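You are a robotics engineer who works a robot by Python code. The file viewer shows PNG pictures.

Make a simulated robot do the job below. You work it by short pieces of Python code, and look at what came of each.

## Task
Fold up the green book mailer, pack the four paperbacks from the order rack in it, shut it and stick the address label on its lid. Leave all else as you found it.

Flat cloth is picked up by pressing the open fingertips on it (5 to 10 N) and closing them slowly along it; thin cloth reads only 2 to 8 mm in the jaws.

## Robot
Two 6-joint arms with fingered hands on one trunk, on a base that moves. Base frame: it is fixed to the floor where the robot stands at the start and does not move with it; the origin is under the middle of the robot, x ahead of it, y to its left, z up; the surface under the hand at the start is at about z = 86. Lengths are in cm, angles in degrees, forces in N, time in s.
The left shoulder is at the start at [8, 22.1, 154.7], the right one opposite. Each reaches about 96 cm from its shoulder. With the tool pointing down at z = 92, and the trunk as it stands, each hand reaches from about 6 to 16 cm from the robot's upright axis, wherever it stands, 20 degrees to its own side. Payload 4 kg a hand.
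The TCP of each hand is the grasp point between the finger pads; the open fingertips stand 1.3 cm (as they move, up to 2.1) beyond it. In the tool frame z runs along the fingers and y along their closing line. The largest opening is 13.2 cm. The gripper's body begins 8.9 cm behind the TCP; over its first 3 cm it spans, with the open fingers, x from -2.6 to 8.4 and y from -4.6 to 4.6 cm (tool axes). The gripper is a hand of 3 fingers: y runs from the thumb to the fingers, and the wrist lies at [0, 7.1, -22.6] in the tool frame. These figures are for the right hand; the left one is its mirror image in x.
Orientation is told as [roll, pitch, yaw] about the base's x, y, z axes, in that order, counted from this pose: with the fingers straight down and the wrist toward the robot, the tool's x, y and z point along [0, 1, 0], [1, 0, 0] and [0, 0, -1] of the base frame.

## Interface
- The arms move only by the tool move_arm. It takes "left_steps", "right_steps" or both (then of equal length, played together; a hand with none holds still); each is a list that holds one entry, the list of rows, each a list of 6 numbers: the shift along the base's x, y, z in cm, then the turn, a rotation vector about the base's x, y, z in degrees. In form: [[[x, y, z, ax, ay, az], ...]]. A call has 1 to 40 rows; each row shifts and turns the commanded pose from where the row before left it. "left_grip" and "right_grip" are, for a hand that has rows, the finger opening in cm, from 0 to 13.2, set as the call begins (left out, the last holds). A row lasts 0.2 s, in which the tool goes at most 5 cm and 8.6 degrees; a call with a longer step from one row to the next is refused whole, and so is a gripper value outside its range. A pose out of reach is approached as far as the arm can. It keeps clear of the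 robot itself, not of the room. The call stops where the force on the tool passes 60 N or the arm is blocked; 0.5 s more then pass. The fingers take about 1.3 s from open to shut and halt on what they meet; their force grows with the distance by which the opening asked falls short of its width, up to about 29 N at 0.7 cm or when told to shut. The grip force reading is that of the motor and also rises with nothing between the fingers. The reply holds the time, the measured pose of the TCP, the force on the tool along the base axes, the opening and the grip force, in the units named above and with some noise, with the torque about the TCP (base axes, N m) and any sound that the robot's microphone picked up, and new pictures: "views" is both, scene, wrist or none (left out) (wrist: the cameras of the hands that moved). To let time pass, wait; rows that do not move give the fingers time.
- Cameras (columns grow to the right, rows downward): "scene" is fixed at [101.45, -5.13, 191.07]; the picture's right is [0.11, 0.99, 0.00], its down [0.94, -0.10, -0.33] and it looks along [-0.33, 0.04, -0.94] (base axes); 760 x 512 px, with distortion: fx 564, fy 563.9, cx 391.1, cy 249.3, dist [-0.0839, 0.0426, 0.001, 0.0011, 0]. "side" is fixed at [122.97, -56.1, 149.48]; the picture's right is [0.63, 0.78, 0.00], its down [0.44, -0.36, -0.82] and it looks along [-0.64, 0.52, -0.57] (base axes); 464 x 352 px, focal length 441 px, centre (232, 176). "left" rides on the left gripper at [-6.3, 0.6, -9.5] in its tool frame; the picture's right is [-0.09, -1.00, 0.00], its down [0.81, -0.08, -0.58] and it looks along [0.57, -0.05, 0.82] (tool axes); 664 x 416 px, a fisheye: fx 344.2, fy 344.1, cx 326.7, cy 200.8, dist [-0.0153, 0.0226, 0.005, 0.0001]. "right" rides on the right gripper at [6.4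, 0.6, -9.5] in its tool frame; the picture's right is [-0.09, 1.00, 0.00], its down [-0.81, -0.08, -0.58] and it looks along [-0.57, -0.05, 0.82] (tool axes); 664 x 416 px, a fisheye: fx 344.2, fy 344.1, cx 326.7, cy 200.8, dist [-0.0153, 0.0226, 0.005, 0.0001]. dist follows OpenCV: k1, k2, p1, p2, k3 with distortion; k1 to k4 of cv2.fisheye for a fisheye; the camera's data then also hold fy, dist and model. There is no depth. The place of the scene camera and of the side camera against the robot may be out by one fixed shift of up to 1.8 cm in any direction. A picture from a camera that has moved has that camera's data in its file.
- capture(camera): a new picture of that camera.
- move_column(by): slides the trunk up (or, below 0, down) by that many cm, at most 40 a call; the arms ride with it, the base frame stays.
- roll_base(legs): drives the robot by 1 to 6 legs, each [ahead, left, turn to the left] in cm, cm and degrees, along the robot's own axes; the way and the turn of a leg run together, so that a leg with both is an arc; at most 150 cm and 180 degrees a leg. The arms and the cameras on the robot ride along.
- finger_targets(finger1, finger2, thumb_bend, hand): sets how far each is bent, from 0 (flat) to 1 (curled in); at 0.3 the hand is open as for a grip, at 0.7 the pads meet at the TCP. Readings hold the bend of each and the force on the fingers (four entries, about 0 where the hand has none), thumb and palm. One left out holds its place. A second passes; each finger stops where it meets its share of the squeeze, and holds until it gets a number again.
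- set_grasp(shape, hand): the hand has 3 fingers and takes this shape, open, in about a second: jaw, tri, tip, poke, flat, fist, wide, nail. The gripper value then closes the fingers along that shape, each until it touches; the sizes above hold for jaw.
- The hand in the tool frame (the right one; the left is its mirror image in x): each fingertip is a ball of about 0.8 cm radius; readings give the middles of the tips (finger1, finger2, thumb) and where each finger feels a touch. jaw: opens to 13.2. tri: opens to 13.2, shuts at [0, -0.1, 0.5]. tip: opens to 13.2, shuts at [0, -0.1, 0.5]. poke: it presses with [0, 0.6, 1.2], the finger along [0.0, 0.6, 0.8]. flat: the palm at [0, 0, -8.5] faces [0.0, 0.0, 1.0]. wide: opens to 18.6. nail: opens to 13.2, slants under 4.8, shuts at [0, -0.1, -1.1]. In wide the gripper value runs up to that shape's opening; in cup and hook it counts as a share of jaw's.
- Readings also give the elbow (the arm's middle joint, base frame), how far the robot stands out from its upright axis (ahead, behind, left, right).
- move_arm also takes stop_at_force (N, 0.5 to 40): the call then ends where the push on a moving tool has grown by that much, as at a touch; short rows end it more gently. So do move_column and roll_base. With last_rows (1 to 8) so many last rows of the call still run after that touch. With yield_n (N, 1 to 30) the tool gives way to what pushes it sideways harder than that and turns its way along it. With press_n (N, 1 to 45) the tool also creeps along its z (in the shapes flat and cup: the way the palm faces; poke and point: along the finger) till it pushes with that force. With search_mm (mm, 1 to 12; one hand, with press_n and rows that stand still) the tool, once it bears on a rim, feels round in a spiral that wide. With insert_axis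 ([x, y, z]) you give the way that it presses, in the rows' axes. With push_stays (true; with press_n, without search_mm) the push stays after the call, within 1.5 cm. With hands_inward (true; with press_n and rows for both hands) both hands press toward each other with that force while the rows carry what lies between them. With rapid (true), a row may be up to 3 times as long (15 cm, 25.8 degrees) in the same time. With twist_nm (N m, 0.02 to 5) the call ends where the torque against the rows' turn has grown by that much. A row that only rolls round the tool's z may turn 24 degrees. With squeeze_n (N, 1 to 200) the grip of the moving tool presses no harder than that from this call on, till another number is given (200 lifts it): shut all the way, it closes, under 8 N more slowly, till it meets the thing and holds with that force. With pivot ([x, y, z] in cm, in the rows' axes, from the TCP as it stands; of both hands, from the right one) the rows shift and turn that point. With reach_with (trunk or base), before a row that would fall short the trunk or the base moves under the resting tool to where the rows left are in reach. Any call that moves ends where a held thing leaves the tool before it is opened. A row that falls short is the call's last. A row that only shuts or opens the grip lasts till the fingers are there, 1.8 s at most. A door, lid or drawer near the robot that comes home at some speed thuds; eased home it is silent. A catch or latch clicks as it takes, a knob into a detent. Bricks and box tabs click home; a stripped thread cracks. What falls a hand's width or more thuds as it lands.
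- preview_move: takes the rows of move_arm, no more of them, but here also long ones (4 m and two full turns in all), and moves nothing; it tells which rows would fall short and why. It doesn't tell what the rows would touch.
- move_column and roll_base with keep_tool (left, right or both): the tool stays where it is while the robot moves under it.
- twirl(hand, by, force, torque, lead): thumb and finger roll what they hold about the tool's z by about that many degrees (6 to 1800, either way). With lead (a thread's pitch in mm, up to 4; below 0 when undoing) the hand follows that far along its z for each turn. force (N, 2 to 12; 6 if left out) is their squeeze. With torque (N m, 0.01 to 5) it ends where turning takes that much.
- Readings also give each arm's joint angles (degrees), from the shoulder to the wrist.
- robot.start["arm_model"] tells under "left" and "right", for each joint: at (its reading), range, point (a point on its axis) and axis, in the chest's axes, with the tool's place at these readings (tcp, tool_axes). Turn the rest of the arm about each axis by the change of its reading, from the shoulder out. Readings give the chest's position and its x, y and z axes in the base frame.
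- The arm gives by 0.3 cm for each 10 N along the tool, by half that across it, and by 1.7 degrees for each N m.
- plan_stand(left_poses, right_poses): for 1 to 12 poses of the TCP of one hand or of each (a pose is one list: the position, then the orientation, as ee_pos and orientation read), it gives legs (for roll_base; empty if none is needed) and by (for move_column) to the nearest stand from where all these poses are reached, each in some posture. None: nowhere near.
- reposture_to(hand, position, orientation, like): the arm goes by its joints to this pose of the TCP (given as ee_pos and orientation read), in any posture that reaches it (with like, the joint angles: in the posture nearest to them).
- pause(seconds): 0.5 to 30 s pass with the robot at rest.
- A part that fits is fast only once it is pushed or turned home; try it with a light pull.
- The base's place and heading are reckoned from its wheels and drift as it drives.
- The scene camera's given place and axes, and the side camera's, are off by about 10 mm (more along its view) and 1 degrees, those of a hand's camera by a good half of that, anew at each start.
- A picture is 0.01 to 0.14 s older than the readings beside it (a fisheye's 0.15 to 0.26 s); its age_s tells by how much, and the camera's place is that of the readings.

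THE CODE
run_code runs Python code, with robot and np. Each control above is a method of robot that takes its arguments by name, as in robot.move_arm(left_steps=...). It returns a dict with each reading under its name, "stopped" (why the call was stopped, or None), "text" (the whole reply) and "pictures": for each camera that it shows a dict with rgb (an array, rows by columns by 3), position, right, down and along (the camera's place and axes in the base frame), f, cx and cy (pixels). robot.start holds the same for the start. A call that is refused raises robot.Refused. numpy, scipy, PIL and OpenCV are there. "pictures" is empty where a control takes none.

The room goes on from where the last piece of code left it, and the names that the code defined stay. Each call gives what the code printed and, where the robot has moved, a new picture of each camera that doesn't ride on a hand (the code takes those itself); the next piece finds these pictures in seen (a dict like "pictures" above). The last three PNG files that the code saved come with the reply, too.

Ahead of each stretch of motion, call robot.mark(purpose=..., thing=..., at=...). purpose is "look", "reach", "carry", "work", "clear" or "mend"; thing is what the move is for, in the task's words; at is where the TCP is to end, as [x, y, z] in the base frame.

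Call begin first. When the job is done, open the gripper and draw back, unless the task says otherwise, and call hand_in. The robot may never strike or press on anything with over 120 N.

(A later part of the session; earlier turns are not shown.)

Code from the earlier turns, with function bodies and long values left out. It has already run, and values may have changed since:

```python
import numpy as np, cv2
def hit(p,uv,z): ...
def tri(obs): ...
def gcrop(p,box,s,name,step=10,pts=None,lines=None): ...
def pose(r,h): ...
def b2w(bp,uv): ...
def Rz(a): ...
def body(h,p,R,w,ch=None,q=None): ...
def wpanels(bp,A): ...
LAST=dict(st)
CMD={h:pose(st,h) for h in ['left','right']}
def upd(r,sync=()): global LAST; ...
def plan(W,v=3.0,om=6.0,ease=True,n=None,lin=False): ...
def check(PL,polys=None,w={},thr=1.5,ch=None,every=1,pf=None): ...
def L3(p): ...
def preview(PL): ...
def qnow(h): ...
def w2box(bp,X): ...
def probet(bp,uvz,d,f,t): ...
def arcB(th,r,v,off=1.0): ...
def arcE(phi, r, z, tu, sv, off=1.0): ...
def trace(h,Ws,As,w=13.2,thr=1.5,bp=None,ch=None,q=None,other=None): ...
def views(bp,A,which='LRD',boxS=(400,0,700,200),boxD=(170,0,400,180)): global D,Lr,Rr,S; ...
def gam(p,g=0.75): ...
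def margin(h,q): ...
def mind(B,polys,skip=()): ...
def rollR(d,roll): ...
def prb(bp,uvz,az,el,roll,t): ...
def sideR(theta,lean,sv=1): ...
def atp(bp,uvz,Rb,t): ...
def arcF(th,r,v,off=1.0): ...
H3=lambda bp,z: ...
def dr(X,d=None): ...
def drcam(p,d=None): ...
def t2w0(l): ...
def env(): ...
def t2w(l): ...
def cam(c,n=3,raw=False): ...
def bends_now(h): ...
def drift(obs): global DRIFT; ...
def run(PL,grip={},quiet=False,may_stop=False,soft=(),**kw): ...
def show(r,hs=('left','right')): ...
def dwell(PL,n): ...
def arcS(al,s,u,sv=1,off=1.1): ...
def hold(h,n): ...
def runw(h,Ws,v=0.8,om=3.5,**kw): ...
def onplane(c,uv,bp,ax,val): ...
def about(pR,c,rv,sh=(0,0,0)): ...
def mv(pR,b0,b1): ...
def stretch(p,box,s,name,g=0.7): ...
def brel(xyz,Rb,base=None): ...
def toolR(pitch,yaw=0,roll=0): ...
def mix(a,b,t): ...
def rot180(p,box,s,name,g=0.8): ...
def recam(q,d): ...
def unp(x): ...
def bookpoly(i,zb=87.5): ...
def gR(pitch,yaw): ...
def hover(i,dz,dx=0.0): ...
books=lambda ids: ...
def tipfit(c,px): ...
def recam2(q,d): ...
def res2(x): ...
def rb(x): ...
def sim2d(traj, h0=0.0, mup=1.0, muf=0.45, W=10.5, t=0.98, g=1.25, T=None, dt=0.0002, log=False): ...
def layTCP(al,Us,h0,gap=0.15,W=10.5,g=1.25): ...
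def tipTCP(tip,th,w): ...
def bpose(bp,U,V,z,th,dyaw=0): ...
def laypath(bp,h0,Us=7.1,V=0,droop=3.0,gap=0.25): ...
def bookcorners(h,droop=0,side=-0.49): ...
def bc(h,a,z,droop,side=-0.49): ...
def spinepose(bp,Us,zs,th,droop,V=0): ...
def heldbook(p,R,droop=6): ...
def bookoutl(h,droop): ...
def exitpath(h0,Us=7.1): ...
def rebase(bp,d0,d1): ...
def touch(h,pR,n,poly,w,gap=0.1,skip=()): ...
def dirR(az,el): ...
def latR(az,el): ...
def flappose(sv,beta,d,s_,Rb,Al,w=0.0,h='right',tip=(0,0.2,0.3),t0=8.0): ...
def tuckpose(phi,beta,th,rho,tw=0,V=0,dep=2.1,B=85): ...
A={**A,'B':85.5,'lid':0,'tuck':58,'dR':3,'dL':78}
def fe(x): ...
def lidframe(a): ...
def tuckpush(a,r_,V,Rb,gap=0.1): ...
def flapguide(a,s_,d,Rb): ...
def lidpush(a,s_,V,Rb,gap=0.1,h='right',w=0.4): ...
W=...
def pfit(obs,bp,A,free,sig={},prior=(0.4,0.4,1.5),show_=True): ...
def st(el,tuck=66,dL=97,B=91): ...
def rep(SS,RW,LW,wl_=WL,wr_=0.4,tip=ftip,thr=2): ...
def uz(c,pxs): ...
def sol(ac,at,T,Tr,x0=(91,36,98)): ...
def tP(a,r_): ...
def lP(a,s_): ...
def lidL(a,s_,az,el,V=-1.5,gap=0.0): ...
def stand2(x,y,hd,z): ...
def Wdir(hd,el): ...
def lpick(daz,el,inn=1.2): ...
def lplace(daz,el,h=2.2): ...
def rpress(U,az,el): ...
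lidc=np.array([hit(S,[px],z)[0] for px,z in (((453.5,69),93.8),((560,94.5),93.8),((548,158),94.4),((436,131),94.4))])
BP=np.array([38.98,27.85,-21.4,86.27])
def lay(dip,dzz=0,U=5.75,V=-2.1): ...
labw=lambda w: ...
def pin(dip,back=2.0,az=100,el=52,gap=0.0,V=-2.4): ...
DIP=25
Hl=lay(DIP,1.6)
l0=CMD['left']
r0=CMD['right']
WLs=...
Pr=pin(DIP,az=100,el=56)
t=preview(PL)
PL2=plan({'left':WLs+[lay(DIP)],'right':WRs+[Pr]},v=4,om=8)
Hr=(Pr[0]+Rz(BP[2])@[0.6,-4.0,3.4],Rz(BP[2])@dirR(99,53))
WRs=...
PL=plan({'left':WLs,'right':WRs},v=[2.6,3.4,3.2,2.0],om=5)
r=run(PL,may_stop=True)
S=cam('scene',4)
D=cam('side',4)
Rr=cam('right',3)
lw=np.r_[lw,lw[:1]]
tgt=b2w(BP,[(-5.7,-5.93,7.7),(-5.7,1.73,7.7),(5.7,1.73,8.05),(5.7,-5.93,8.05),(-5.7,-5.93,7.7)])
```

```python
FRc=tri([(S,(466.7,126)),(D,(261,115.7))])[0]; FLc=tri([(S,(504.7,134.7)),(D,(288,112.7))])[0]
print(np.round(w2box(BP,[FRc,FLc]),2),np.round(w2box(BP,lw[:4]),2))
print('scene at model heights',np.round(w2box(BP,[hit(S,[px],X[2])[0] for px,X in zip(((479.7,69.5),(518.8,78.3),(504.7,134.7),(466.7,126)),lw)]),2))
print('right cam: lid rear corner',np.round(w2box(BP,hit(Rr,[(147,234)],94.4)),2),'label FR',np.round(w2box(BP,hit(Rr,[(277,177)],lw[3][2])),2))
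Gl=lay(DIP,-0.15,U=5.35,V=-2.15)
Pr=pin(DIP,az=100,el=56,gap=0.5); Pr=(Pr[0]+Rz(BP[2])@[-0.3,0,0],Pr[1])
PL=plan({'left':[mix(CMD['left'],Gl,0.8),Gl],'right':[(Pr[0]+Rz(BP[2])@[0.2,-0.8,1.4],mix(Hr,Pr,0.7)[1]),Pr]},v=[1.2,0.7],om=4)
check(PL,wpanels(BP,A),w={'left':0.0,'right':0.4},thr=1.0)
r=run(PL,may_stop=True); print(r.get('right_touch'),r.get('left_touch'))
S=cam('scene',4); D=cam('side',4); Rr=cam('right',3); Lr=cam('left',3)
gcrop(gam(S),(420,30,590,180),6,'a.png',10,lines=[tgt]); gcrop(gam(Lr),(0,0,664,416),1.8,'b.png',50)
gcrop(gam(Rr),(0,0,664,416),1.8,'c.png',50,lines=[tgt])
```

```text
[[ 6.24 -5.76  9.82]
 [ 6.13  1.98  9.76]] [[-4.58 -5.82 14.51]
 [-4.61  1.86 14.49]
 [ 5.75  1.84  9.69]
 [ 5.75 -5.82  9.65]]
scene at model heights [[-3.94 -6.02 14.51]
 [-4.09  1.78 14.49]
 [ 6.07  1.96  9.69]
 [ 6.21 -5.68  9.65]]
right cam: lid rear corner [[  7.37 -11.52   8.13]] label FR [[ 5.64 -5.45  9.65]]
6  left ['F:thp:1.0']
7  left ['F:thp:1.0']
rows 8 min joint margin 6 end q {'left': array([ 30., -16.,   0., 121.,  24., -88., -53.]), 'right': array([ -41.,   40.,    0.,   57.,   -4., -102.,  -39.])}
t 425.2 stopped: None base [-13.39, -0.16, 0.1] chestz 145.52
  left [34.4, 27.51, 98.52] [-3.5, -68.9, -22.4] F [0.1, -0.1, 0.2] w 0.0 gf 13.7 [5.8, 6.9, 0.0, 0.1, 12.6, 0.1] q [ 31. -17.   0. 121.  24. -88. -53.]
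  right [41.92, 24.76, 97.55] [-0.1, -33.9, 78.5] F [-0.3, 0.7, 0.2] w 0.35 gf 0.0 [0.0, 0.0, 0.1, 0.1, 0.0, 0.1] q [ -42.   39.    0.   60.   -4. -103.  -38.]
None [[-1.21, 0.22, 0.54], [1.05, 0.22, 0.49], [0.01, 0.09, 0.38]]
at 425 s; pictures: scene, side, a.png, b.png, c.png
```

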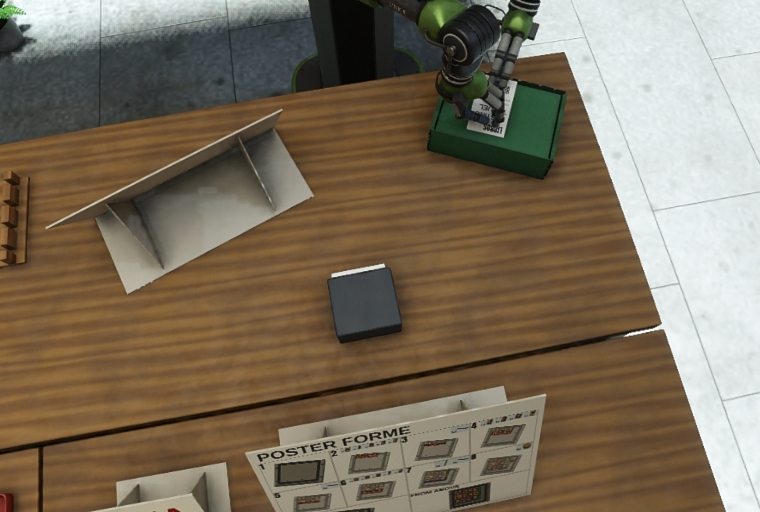

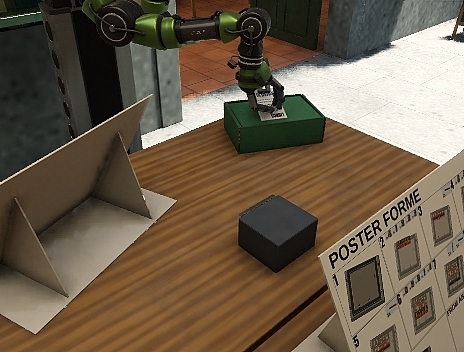

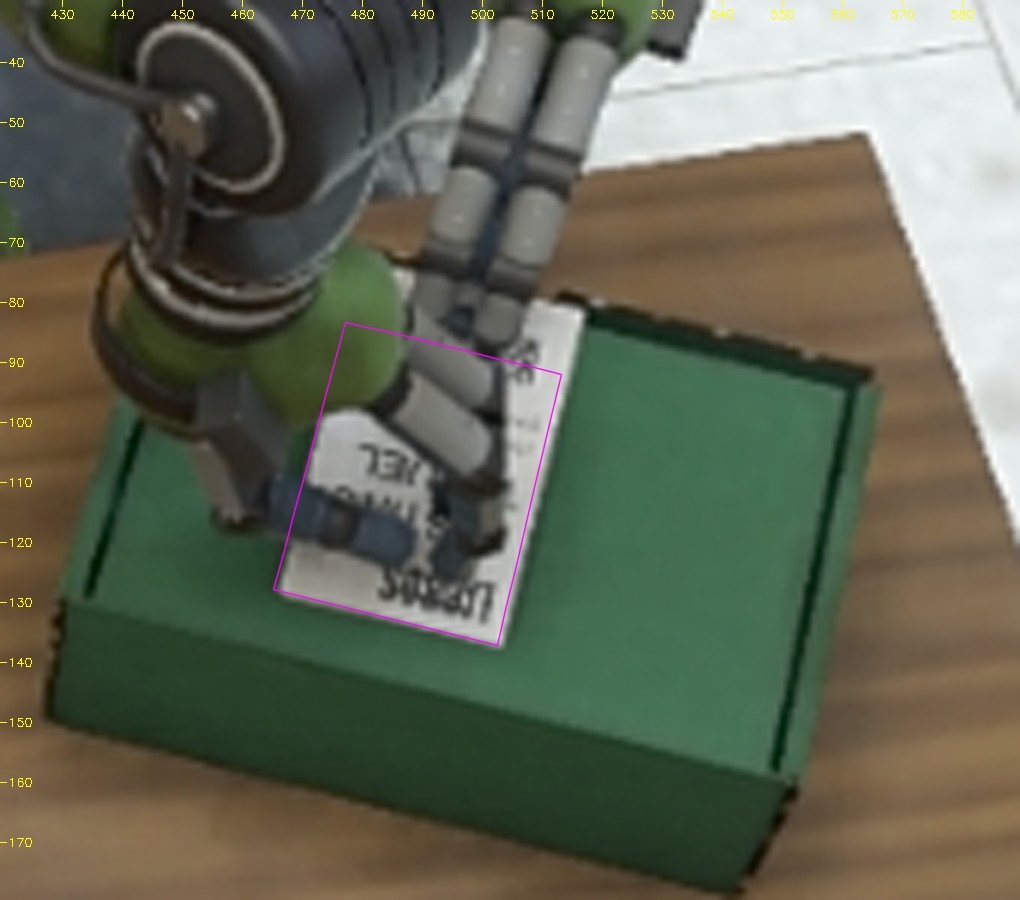

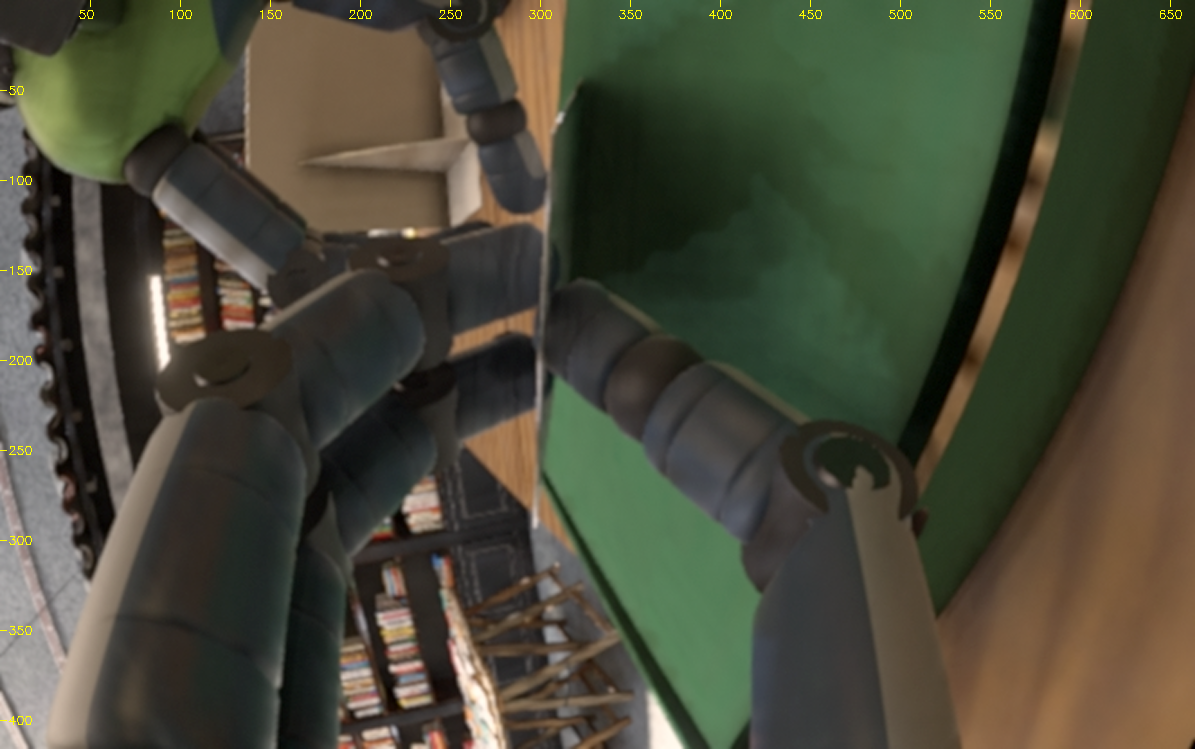

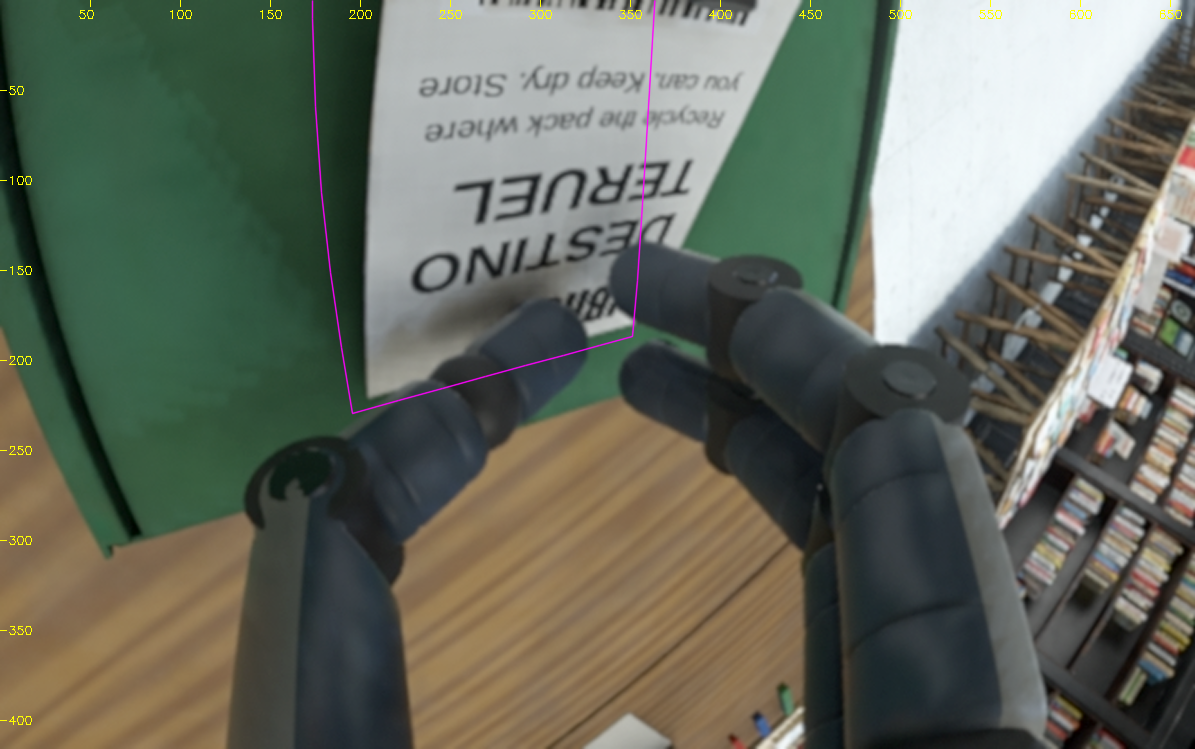

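```python
robot.mark(purpose='work',thing='address label',at=L3(Pr[0]-[0,0,0.5]))
r=hold('right',2.5); print(r.get('right_touch'))
assert r['right_contact_force'][2]>1.2
l0=CMD['left']; U_=Rz(BP[2])@[1,0,0]
W=[(l0[0]-0.6*U_,l0[1]),(l0[0]-4.2*U_+[0,0,0.2],l0[1])]
robot.mark(purpose='clear',thing='address label',at=L3(W[-1][0]))
PL=plan({'left':W},v=[0.35,1.1],om=4); PL['left']=[l0]+PL['left']
r=run(dwell(PL,2),grip={'left':1.0},may_stop=True); show(r); print(r.get('right_touch'),r.get('left_touch'))
S=cam('scene',4); D=cam('side',4); Rr=cam('right',3); Lr=cam('left',3)
gcrop(gam(S),(420,30,590,180),6,'a.png',10,lines=[tgt]); gcrop(gam(Lr),(0,0,664,416),1.8,'b.png',50)
gcrop(gam(Rr),(0,0,664,416),1.8,'c.png',50,lines=[tgt])
```

```text
t 426.3 stopped: None base [-13.39, -0.16, 0.1] chestz 145.52
  left [34.4, 27.5, 98.54] [-3.3, -68.9, -22.4] F [-0.2, -0.3, -0.5] w 0.0 gf 14.0 [5.8, 7.3, 0.0, 0.0, 13.3, 0.0] q [ 31. -17.   0. 121.  24. -88. -53.]
  right [41.85, 24.69, 97.22] [-0.1, -33.9, 78.5] F [-0.6, -0.5, 0.7] w 0.35 gf 0.1 [0.0, 0.0, 0.1, 0.0, 1.0, 0.1] q [ -42.   39.    0.   59.   -4. -103.  -38.]
[None, None, [0.57, -1.16, 1.49]]
Traceback (most recent call last):
  File "code197", line 3, in <module>
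    assert r['right_contact_force'][2]>1.2
           ^^^^^^^^^^^^^^^^^^^^^^^^^^^^^^^
AssertionError
at 426 s; pictures: scene, side
```

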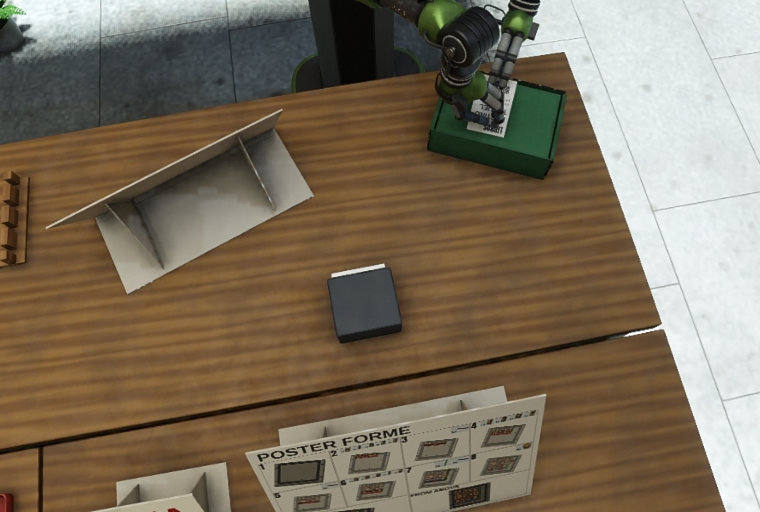

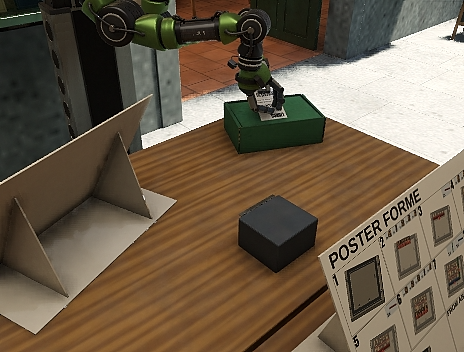

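```python
l0=CMD['left']; U_=Rz(BP[2])@[1,0,0]
W=[(l0[0]-0.6*U_,l0[1]),(l0[0]-4.2*U_+[0,0,0.2],l0[1])]
robot.mark(purpose='clear',thing='address label',at=L3(W[-1][0]))
PL=plan({'left':W},v=[0.3,1.0],om=4); PL['left']=[l0,l0,l0]+PL['left']
r=run(dwell(PL,2),grip={'left':1.0},may_stop=True); show(r); print(r.get('right_touch'),r.get('left_touch'))
S=cam('scene',4); D=cam('side',4); Rr=cam('right',3); Lr=cam('left',3)
gcrop(gam(S),(420,30,590,180),6,'a.png',10,lines=[tgt]); gcrop(gam(Lr),(0,0,664,416),1.8,'b.png',50)
gcrop(gam(Rr),(0,0,664,416),1.8,'c.png',50,lines=[tgt])
```

```text
off left [ 0.25  0.1  -0.06] 0.1
t 429.8 stopped: None base [-13.39, -0.16, 0.1] chestz 145.52
  left [30.67, 29.07, 98.68] [-3.3, -68.9, -22.4] F [0.0, -0.3, -0.4] w 1.05 gf 0.0 [0.0, 0.0, 0.0, 0.1, 0.0, 0.0] q [ 39. -21.   0. 124.  26. -91. -60.]
t 429.8 stopped: None base [-13.39, -0.16, 0.1] chestz 145.52
  left [30.67, 29.07, 98.68] [-3.3, -68.9, -22.4] F [0.0, -0.3, -0.4] w 1.05 gf 0.0 [0.0, 0.0, 0.0, 0.1, 0.0, 0.0] q [ 39. -21.   0. 124.  26. -91. -60.]
  right [41.89, 24.8, 96.67] [-0.1, -33.9, 78.5] F [0.3, 0.0, 0.0] w 0.26 gf 0.1 [0.0, 0.0, 0.0, 0.1, 0.0, 0.0] q [ -42.   39.    0.   58.   -4. -102.  -38.]
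None None
at 430 s; pictures: scene, side, a.png, b.png, c.png
```

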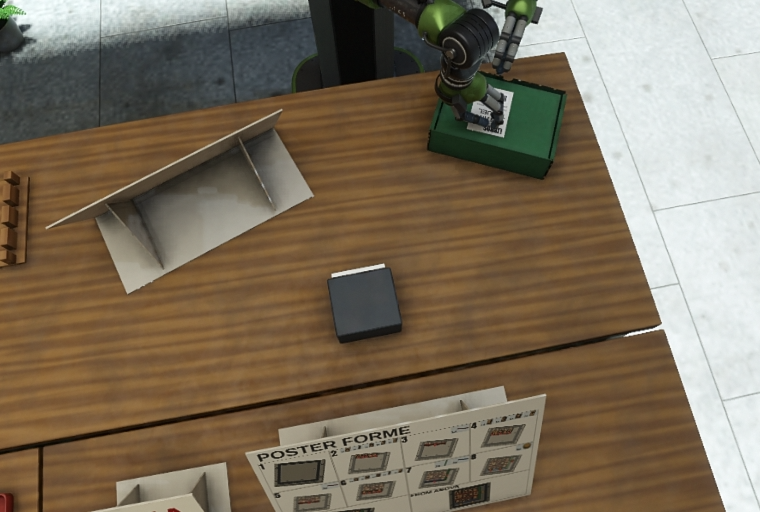

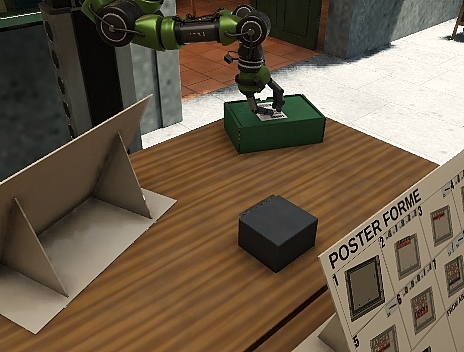

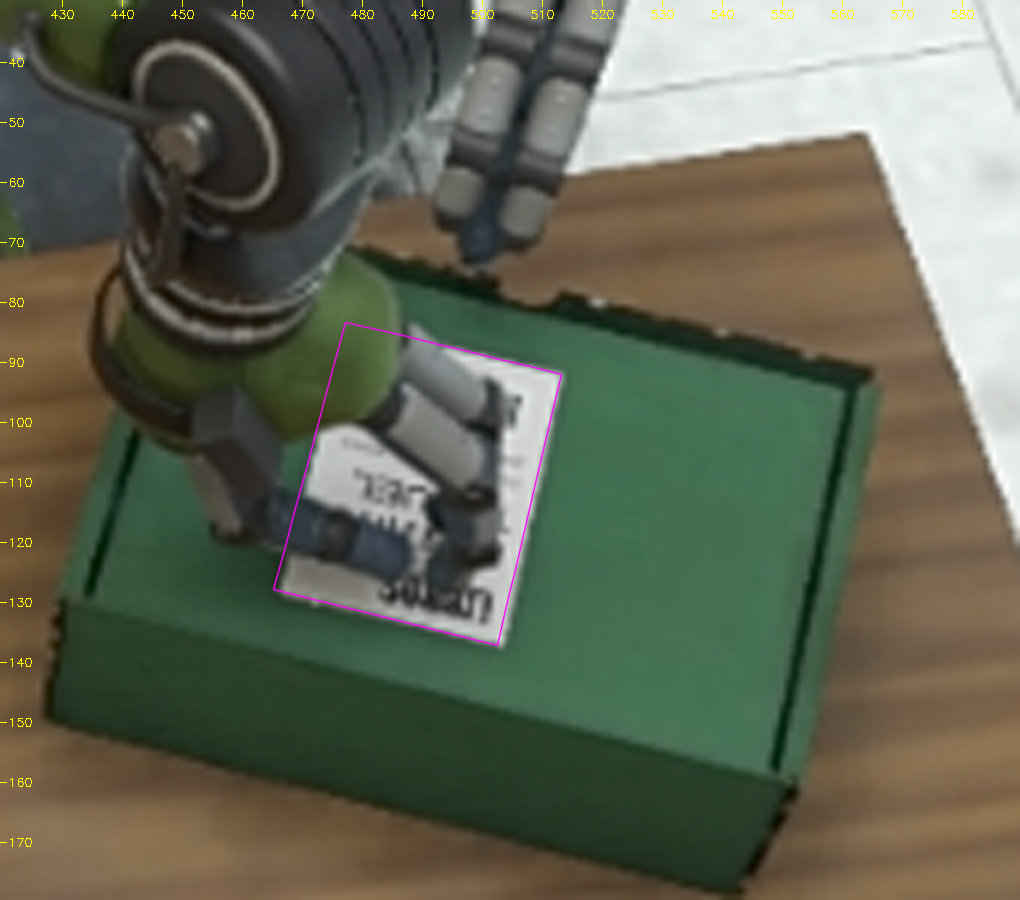

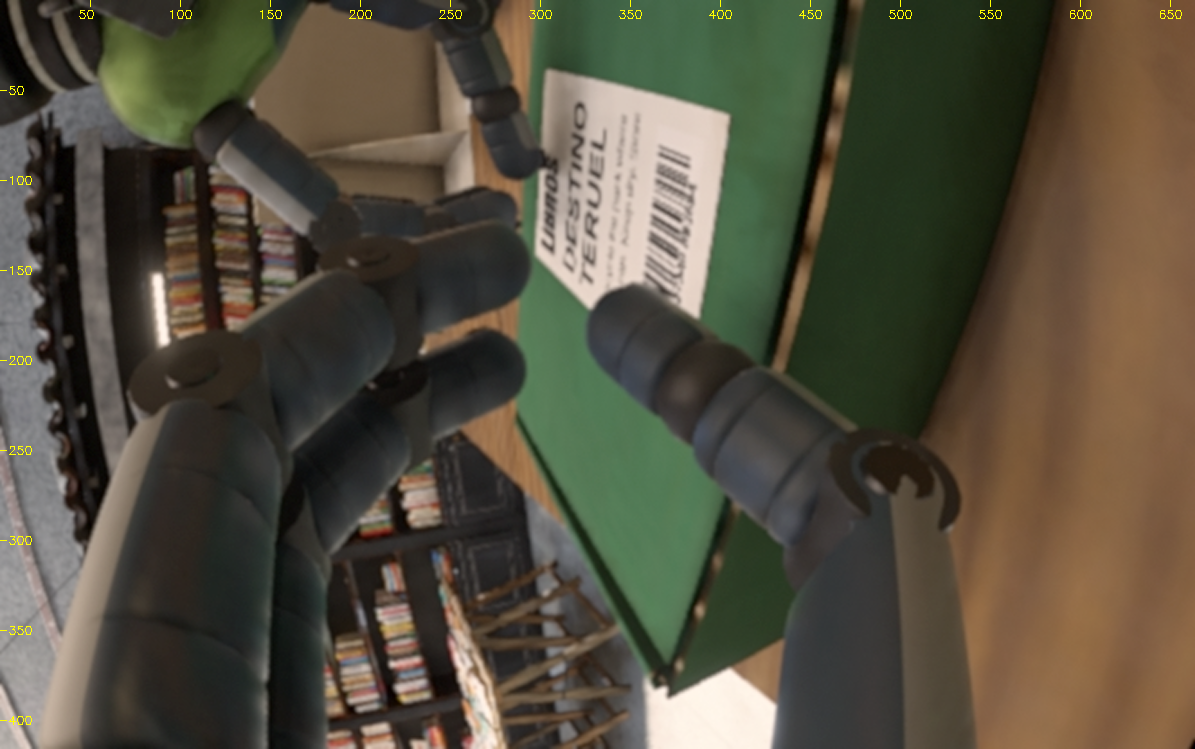

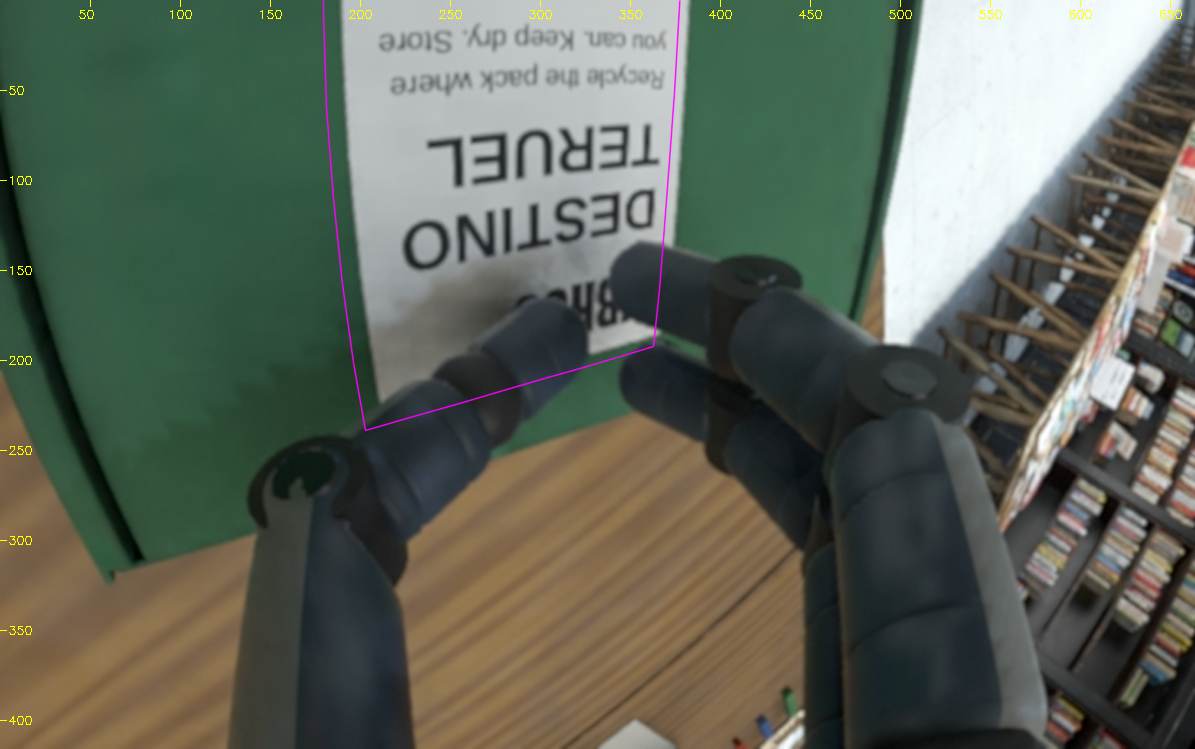

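```python
CMD['right']=pose(LAST,'right'); l0=CMD['left']; r0=CMD['right']
A.update(B=91,lid=91.5)
Hd=lidL(A,13.6,-18,48,V=6.5,gap=0.35)
W=[(l0[0]+Rz(BP[2])@[-1.3,1.5,1.6],Rz(BP[2])@dirR(-6,28)),(Hd[0]+Rz(BP[2])@[-0.7,-0.8,2.6],Rz(BP[2])@dirR(-16,45)),Hd]
PL=plan({'left':W},v=[1.8,2.2,1.0],om=5); n=len(PL['left'])
check(PL,wpanels(BP,A),w={'left':[min(8,1+2.0*i) for i in range(n)],'right':0.4},thr=1.5); print(preview(PL)[:60])
nail=np.array([0.57,-1.16,1.49]); c0=w2box(BP,r0[0]+r0[1]@nail)[0]; print('contact',c0)
zl=lambda U:8.08+(U-5.7)*0.038
def rub(U,V,az=100,el=56): return atp(BP,(U,V,zl(U)+(c0[2]-0.15-zl(c0[0]))),dirR(az,el),nail)
loop=[(4.0,0.0),(0,0.2),(-4.0,0.0),(-4.3,-2.1),(-4.0,-4.2),(0,-4.4),(4.0,-4.2),(0,-2.1)]
RWs=[rub(U,V,100,e) for (U,V),e in zip(loop,(56,55,54,54,54,55,56,55))]
rep([A]*len(RWs),RWs,[Hd]*len(RWs),thr=1.2)
```

```text
0  left IK e=0.0 q=[ 38. -20.   0. 125.  25. -93. -59.]
1  left IK e=0.0 q=[ 38. -18.   0. 127.  22. -98. -59.]
8  left ['lid:f2d:1.3']
9  left ['lid:f2d:0.6']
10  left ['lid:f2d:0.4', 'tuck:f1d:1.5']
rows 11 min joint margin -5 end q {'left': array([  37.,    1.,    0.,  105.,    2., -106.,  -75.])}
every row is in reach
left fingertips at the last pose, as n
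contact [ 3.29 -2.    8.52]
-2 R [-41.  45.   0.  46.  -4. -97. -38.] 0.0 [ 4.5  0.2 10.3] ['lid:thd:0.5']
   L [  37.    1.    0.  105.    2. -106.  -75.] 0.0 [-5.5  6.5  8.6] ['lid:f2d:0.4'] f1d-f1d:8.5
-2 R [-44.  41.   0.  54.  -3. -99. -35.] 0.0 [ 0.5  0.4 10.1] ['lid:thd:0.5']
   L [  37.    1.    0.  105.    2. -106.  -75.] 0.0 [-5.5  6.5  8.6] ['lid:f2d:0.4'] f1d-f1d:5.0
-2 R [ -48.   36.    0.   62.   -2. -102.  -32.] 0.0 [-3.4  0.2 10. ] ['lid:thd:0.5']
   L [  37.    1.    0.  105.    2. -106.  -75.] 0.0 [-5.5  6.5  8.6] ['lid:f2d:0.4'] f1d-f1d:3.0
-2 R [ -47.   32.    0.   68.   -2. -104.  -32.] 0.0 [-3.7 -1.9 10. ] ['lid:thd:0.5']
   L [  37.    1.    0.  105.    2. -106.  -75.] 0.0 [-5.5  6.5  8.6] ['lid:f2d:0.4'] f1m-f1m:4.8
-2 R [ -46.   29.    0.   74.   -2. -106.  -33.] 0.0 [-3.4 -4.  10. ] ['lid:thd:0.5']
   L [  37.    1.    0.  105.    2. -106.  -75.] 0.0 [-5.5  6.5  8.6] ['lid:f2d:0.4'] f1m-f1m:6.9
-2 R [ -43.   32.    0.   69.   -3. -105.  -37.] 0.0 [ 0.5 -4.2 10.1] ['lid:thd:0.5']
   L [  37.    1.    0.  105.    2. -106.  -75.] 0.0 [-5.5  6.5  8.6] ['lid:f2d:0.4'] f1d-f1d:8.5
-2 R [ -39.   37.    0.   62.   -4. -103.  -40.] 0.0 [ 4.5 -4.  10.3] ['lid:thd:0.5']
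   L [  37.    1.    0.  105.    2. -106.  -75.] 0.0 [-5.5  6.5  8.6] ['lid:f2d:0.4'] f1m-f1d:10.8
-2 R [ -44.   36.    0.   62.   -3. -103.  -36.] 0.0 [ 0.5 -1.9 10.1] ['lid:thd:0.5']
   L [  37.    1.    0.  105.    2. -106.  -75.] 0.0 [-5.5  6.5  8.6] ['lid:f2d:0.4'] f1d-f1d:6.6
at 430 s; pictures: scene, side
```

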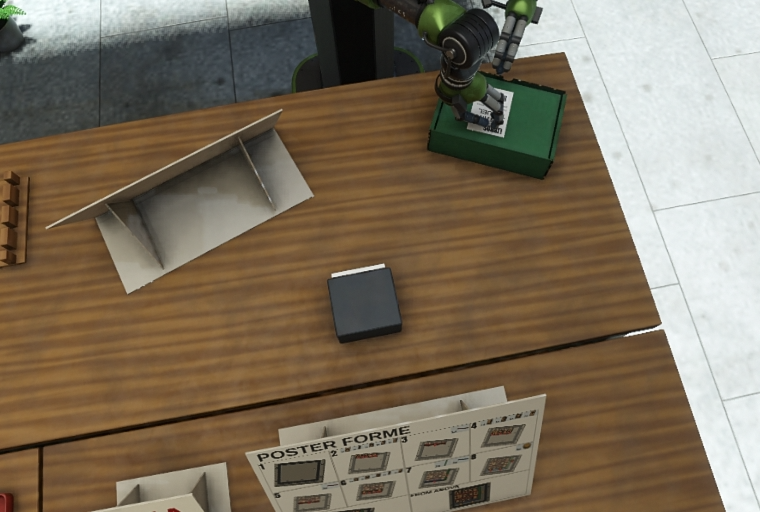

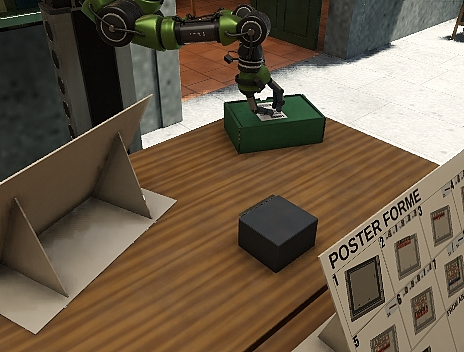

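```python
Hd=lidL(A,13.6,-18,48,V=7.3,gap=0.15)
W=[(l0[0]+Rz(BP[2])@[-1.3,1.6,1.6],Rz(BP[2])@dirR(-6,28)),(Hd[0]+Rz(BP[2])@[-0.7,-0.8,2.6],Rz(BP[2])@dirR(-16,45)),Hd]
PL=plan({'left':W},v=[1.8,2.2,1.0],om=5)
robot.mark(purpose='reach',thing='lid of the green book mailer (to steady it)',at=L3(Hd[0]))
r=run(PL,grip={'left':8.0},may_stop=True); show(r,['right'])
robot.mark(purpose='work',thing='address label',at=L3(pose(LAST,'right')[0]))
r=hold('left',7); print(r.get('left_touch'))
CMD['right']=pose(LAST,'right')
r=upd(robot.move_arm(right_steps=[[[0]*6]*5],press_n=8,insert_axis=[0,0,-1],push_stays=True),('right',)); show(r); print(r.get('right_touch')); print([k for k in r if 'left' not in k and 'right' not in k]); print(r['text'][-300:])
S=cam('scene',3); Rr=cam('right',3); Lr=cam('left',3)
gcrop(gam(S),(420,30,590,180),6,'a.png',10,lines=[tgt]); gcrop(gam(Lr),(0,0,664,416),1.8,'b.png',50)
gcrop(gam(Rr),(0,0,664,416),1.8,'c.png',50,lines=[tgt])
```

```text
t 432.6 stopped: None base [-13.39, -0.16, 0.1] chestz 145.41
  left [33.33, 39.33, 92.37] [-0.2, -42.2, -39.4] F [0.0, 0.0, -0.3] w 8.12 gf 0.0 [0.0, 0.0, 0.0, 0.0, 0.0, 0.0] q [  38.    2.    0.  104.    2. -106.  -76.]
t 432.6 stopped: None base [-13.39, -0.16, 0.1] chestz 145.41
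  right [41.92, 24.72, 96.15] [-0.1, -33.9, 78.5] F [0.4, -0.5, 0.8] w 0.26 gf 0.0 [0.0, 0.1, 0.1, 0.0, 1.3, 0.1] q [ -42.   39.    0.   58.   -4. -101.  -38.]
t 434.2 stopped: None base [-13.39, -0.16, 0.1] chestz 145.57
  left [33.27, 39.46, 91.69] [0.0, -42.5, -39.3] F [-1.2, 0.2, 5.3] w 8.21 gf 0.0 [2.8, 3.1, 0.0, 0.0, 0.1, 0.0] q [  38.    2.    0.  103.    2. -104.  -76.]
  right [41.91, 24.71, 96.11] [-0.2, -34.0, 78.6] F [0.3, 0.0, 3.2] w 0.32 gf 0.0 [0.0, 0.0, 0.1, 0.0, 2.6, 0.0] q [ -42.   39.    0.   58.   -4. -101.  -38.]
[[-1.08, 4.61, 0.97], [1.25, 4.62, 0.95], None]
t 435.9 stopped: None base [-13.39, -0.16, 0.1] chestz 145.47
  left [33.31, 39.43, 91.74] [0.3, -42.6, -39.6] F [0.6, -0.5, 8.7] w 8.14 gf 0.2 [3.5, 5.0, 0.0, 0.0, 0.0, 0.0] q [  38.    2.    0.  103.    3. -104.  -76.]
  right [41.98, 24.66, 96.07] [-0.3, -34.1, 78.7] F [-0.9, -2.2, 9.1] w 0.19 gf 0.1 [0.0, 0.1, 0.0, 0.0, 8.8, 0.0] q [ -42.   39.    0.   57.   -4. -101.  -38.]
[None, None, [-0.49, -1.0, 1.44]]
['stopped', 'text', 'clock', 'robot x, y, heading', 'stands out', 'chest position', 'chest axes', 'pictures']
ts allow a turn about the tool's z of: [220.0, -130.0]
trunk travel left (down, up): [-70.7, 13.3]
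robot x, y, heading: [-13.39, -0.16, 0.1]
stands out: [59.4, 29.0, 51.6, 32.2]
chest position: [-13.4, -0.1, 145.47]
chest axes: [[1.0, -0.0054, -0.0007], [0.0054, 1.0, -0.0002], [0.0007, 0.0002, 1.0]]
at 436 s; pictures: scene, side, a.png, b.png, c.png
```

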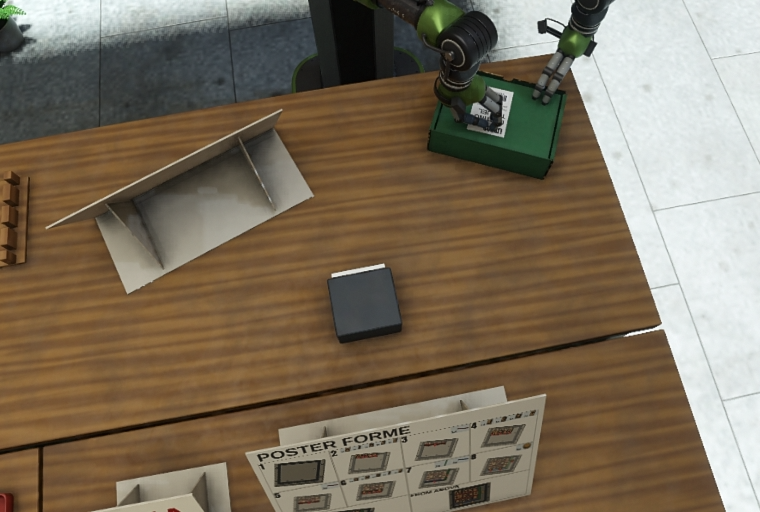

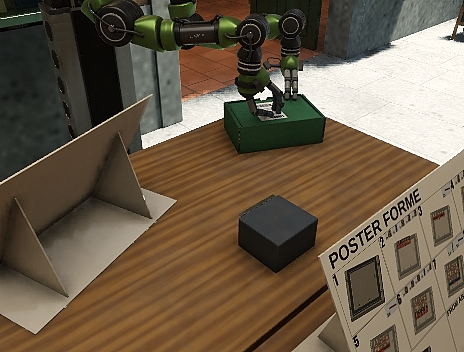

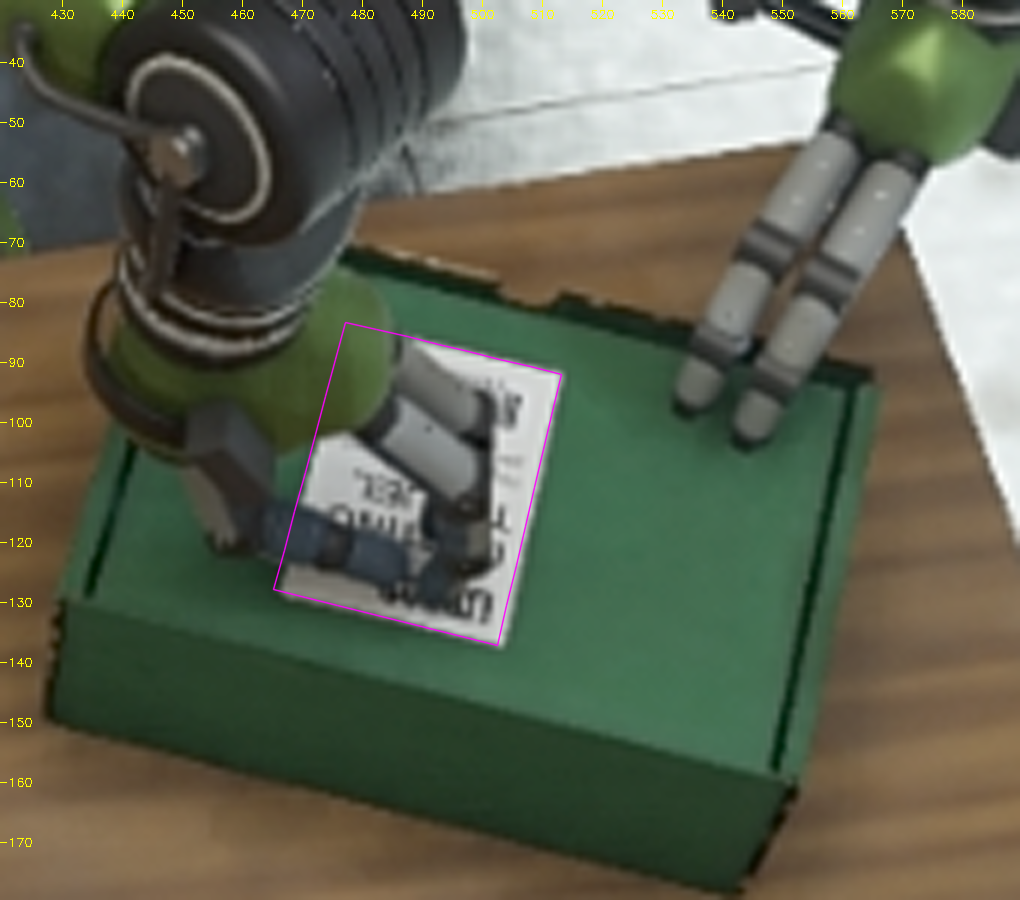

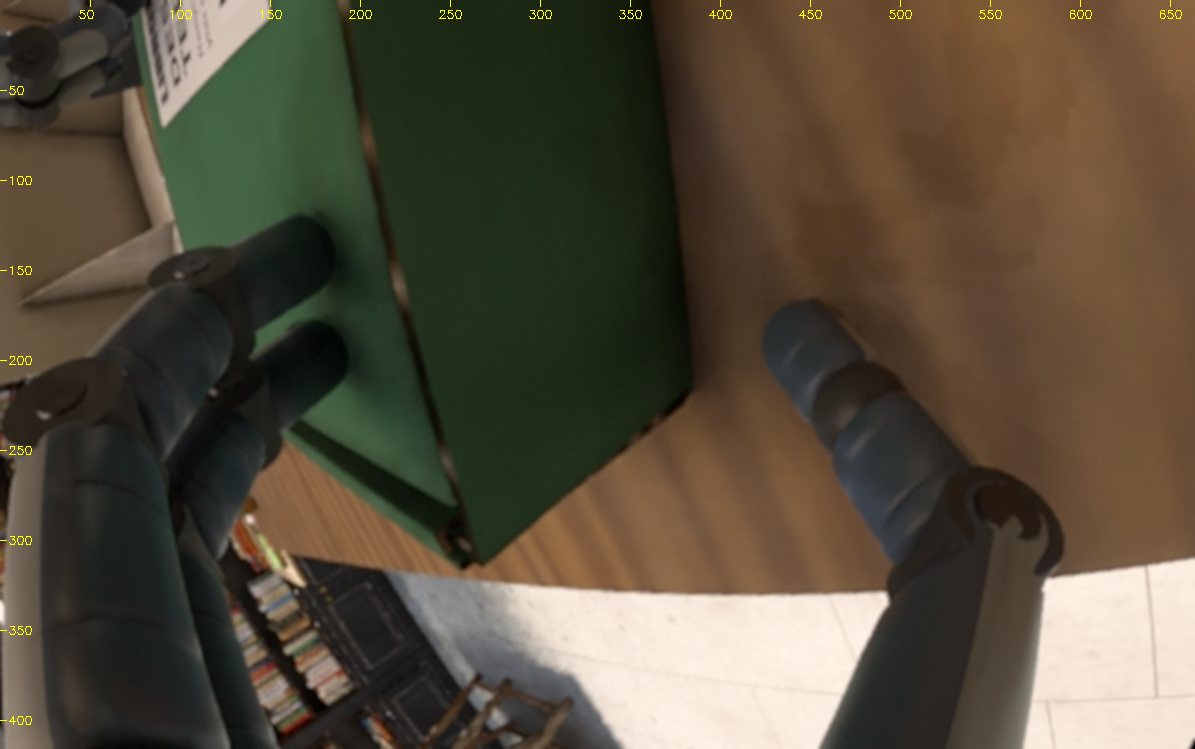

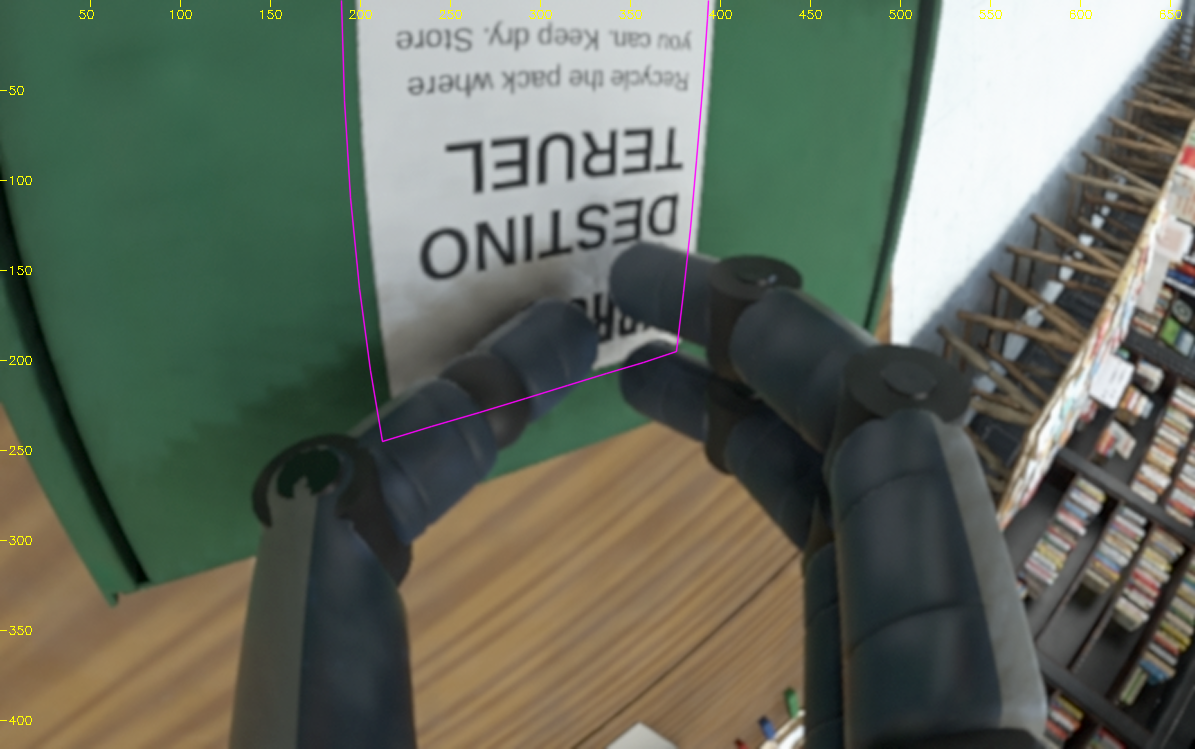

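```python
r0=CMD['right']; nail=np.array([0.0,-1.08,1.46]); c0=w2box(BP,r0[0]+r0[1]@nail)[0]; print(c0)
def rub(U,V,az=100,el=56): return atp(BP,(U,V,c0[2]+(U-c0[0])*0.038),dirR(az,el),nail)
robot.mark(purpose='work',thing='address label',at=L3(rub(0,-2.1)[0]))
r=run(plan({'right':[rub(4.0,-0.3)]},v=0.6,om=4),may_stop=True,press_n=6,insert_axis=[0,0,-1],push_stays=True); show(r,['left']); print(r.get('right_touch'))
S=cam('scene',3); Lr2=cam('left',3)
gcrop(gam(S),(420,30,590,180),6,'a.png',10,lines=[tgt]); gcrop(gam(Lr2),(0,0,664,416),1.8,'b.png',50)
```

```text
[ 3.98 -1.95  7.99]
  off right [0.02 0.02 0.36] 0.2
t 437.6 stopped: None base [-13.39, -0.16, 0.1] chestz 145.51
  right [42.63, 26.21, 96.43] [0.2, -33.9, 78.4] F [-1.2, -2.8, 6.9] w 0.27 gf 0.1 [0.1, 0.0, 0.0, 0.0, 6.8, 0.0] q [-42.  43.   0.  51.  -4. -99. -37.]
t 437.6 stopped: None base [-13.39, -0.16, 0.1] chestz 145.51
  left [33.39, 39.47, 91.72] [0.1, -42.5, -39.5] F [2.8, -1.8, 7.7] w 8.03 gf 0.2 [3.8, 4.0, 0.0, 0.0, 0.0, 0.0] q [  38.    2.    0.  103.    2. -104.  -76.]
[None, None, [-0.51, -1.49, 1.49]]
at 438 s; pictures: scene, side, a.png, b.png
```

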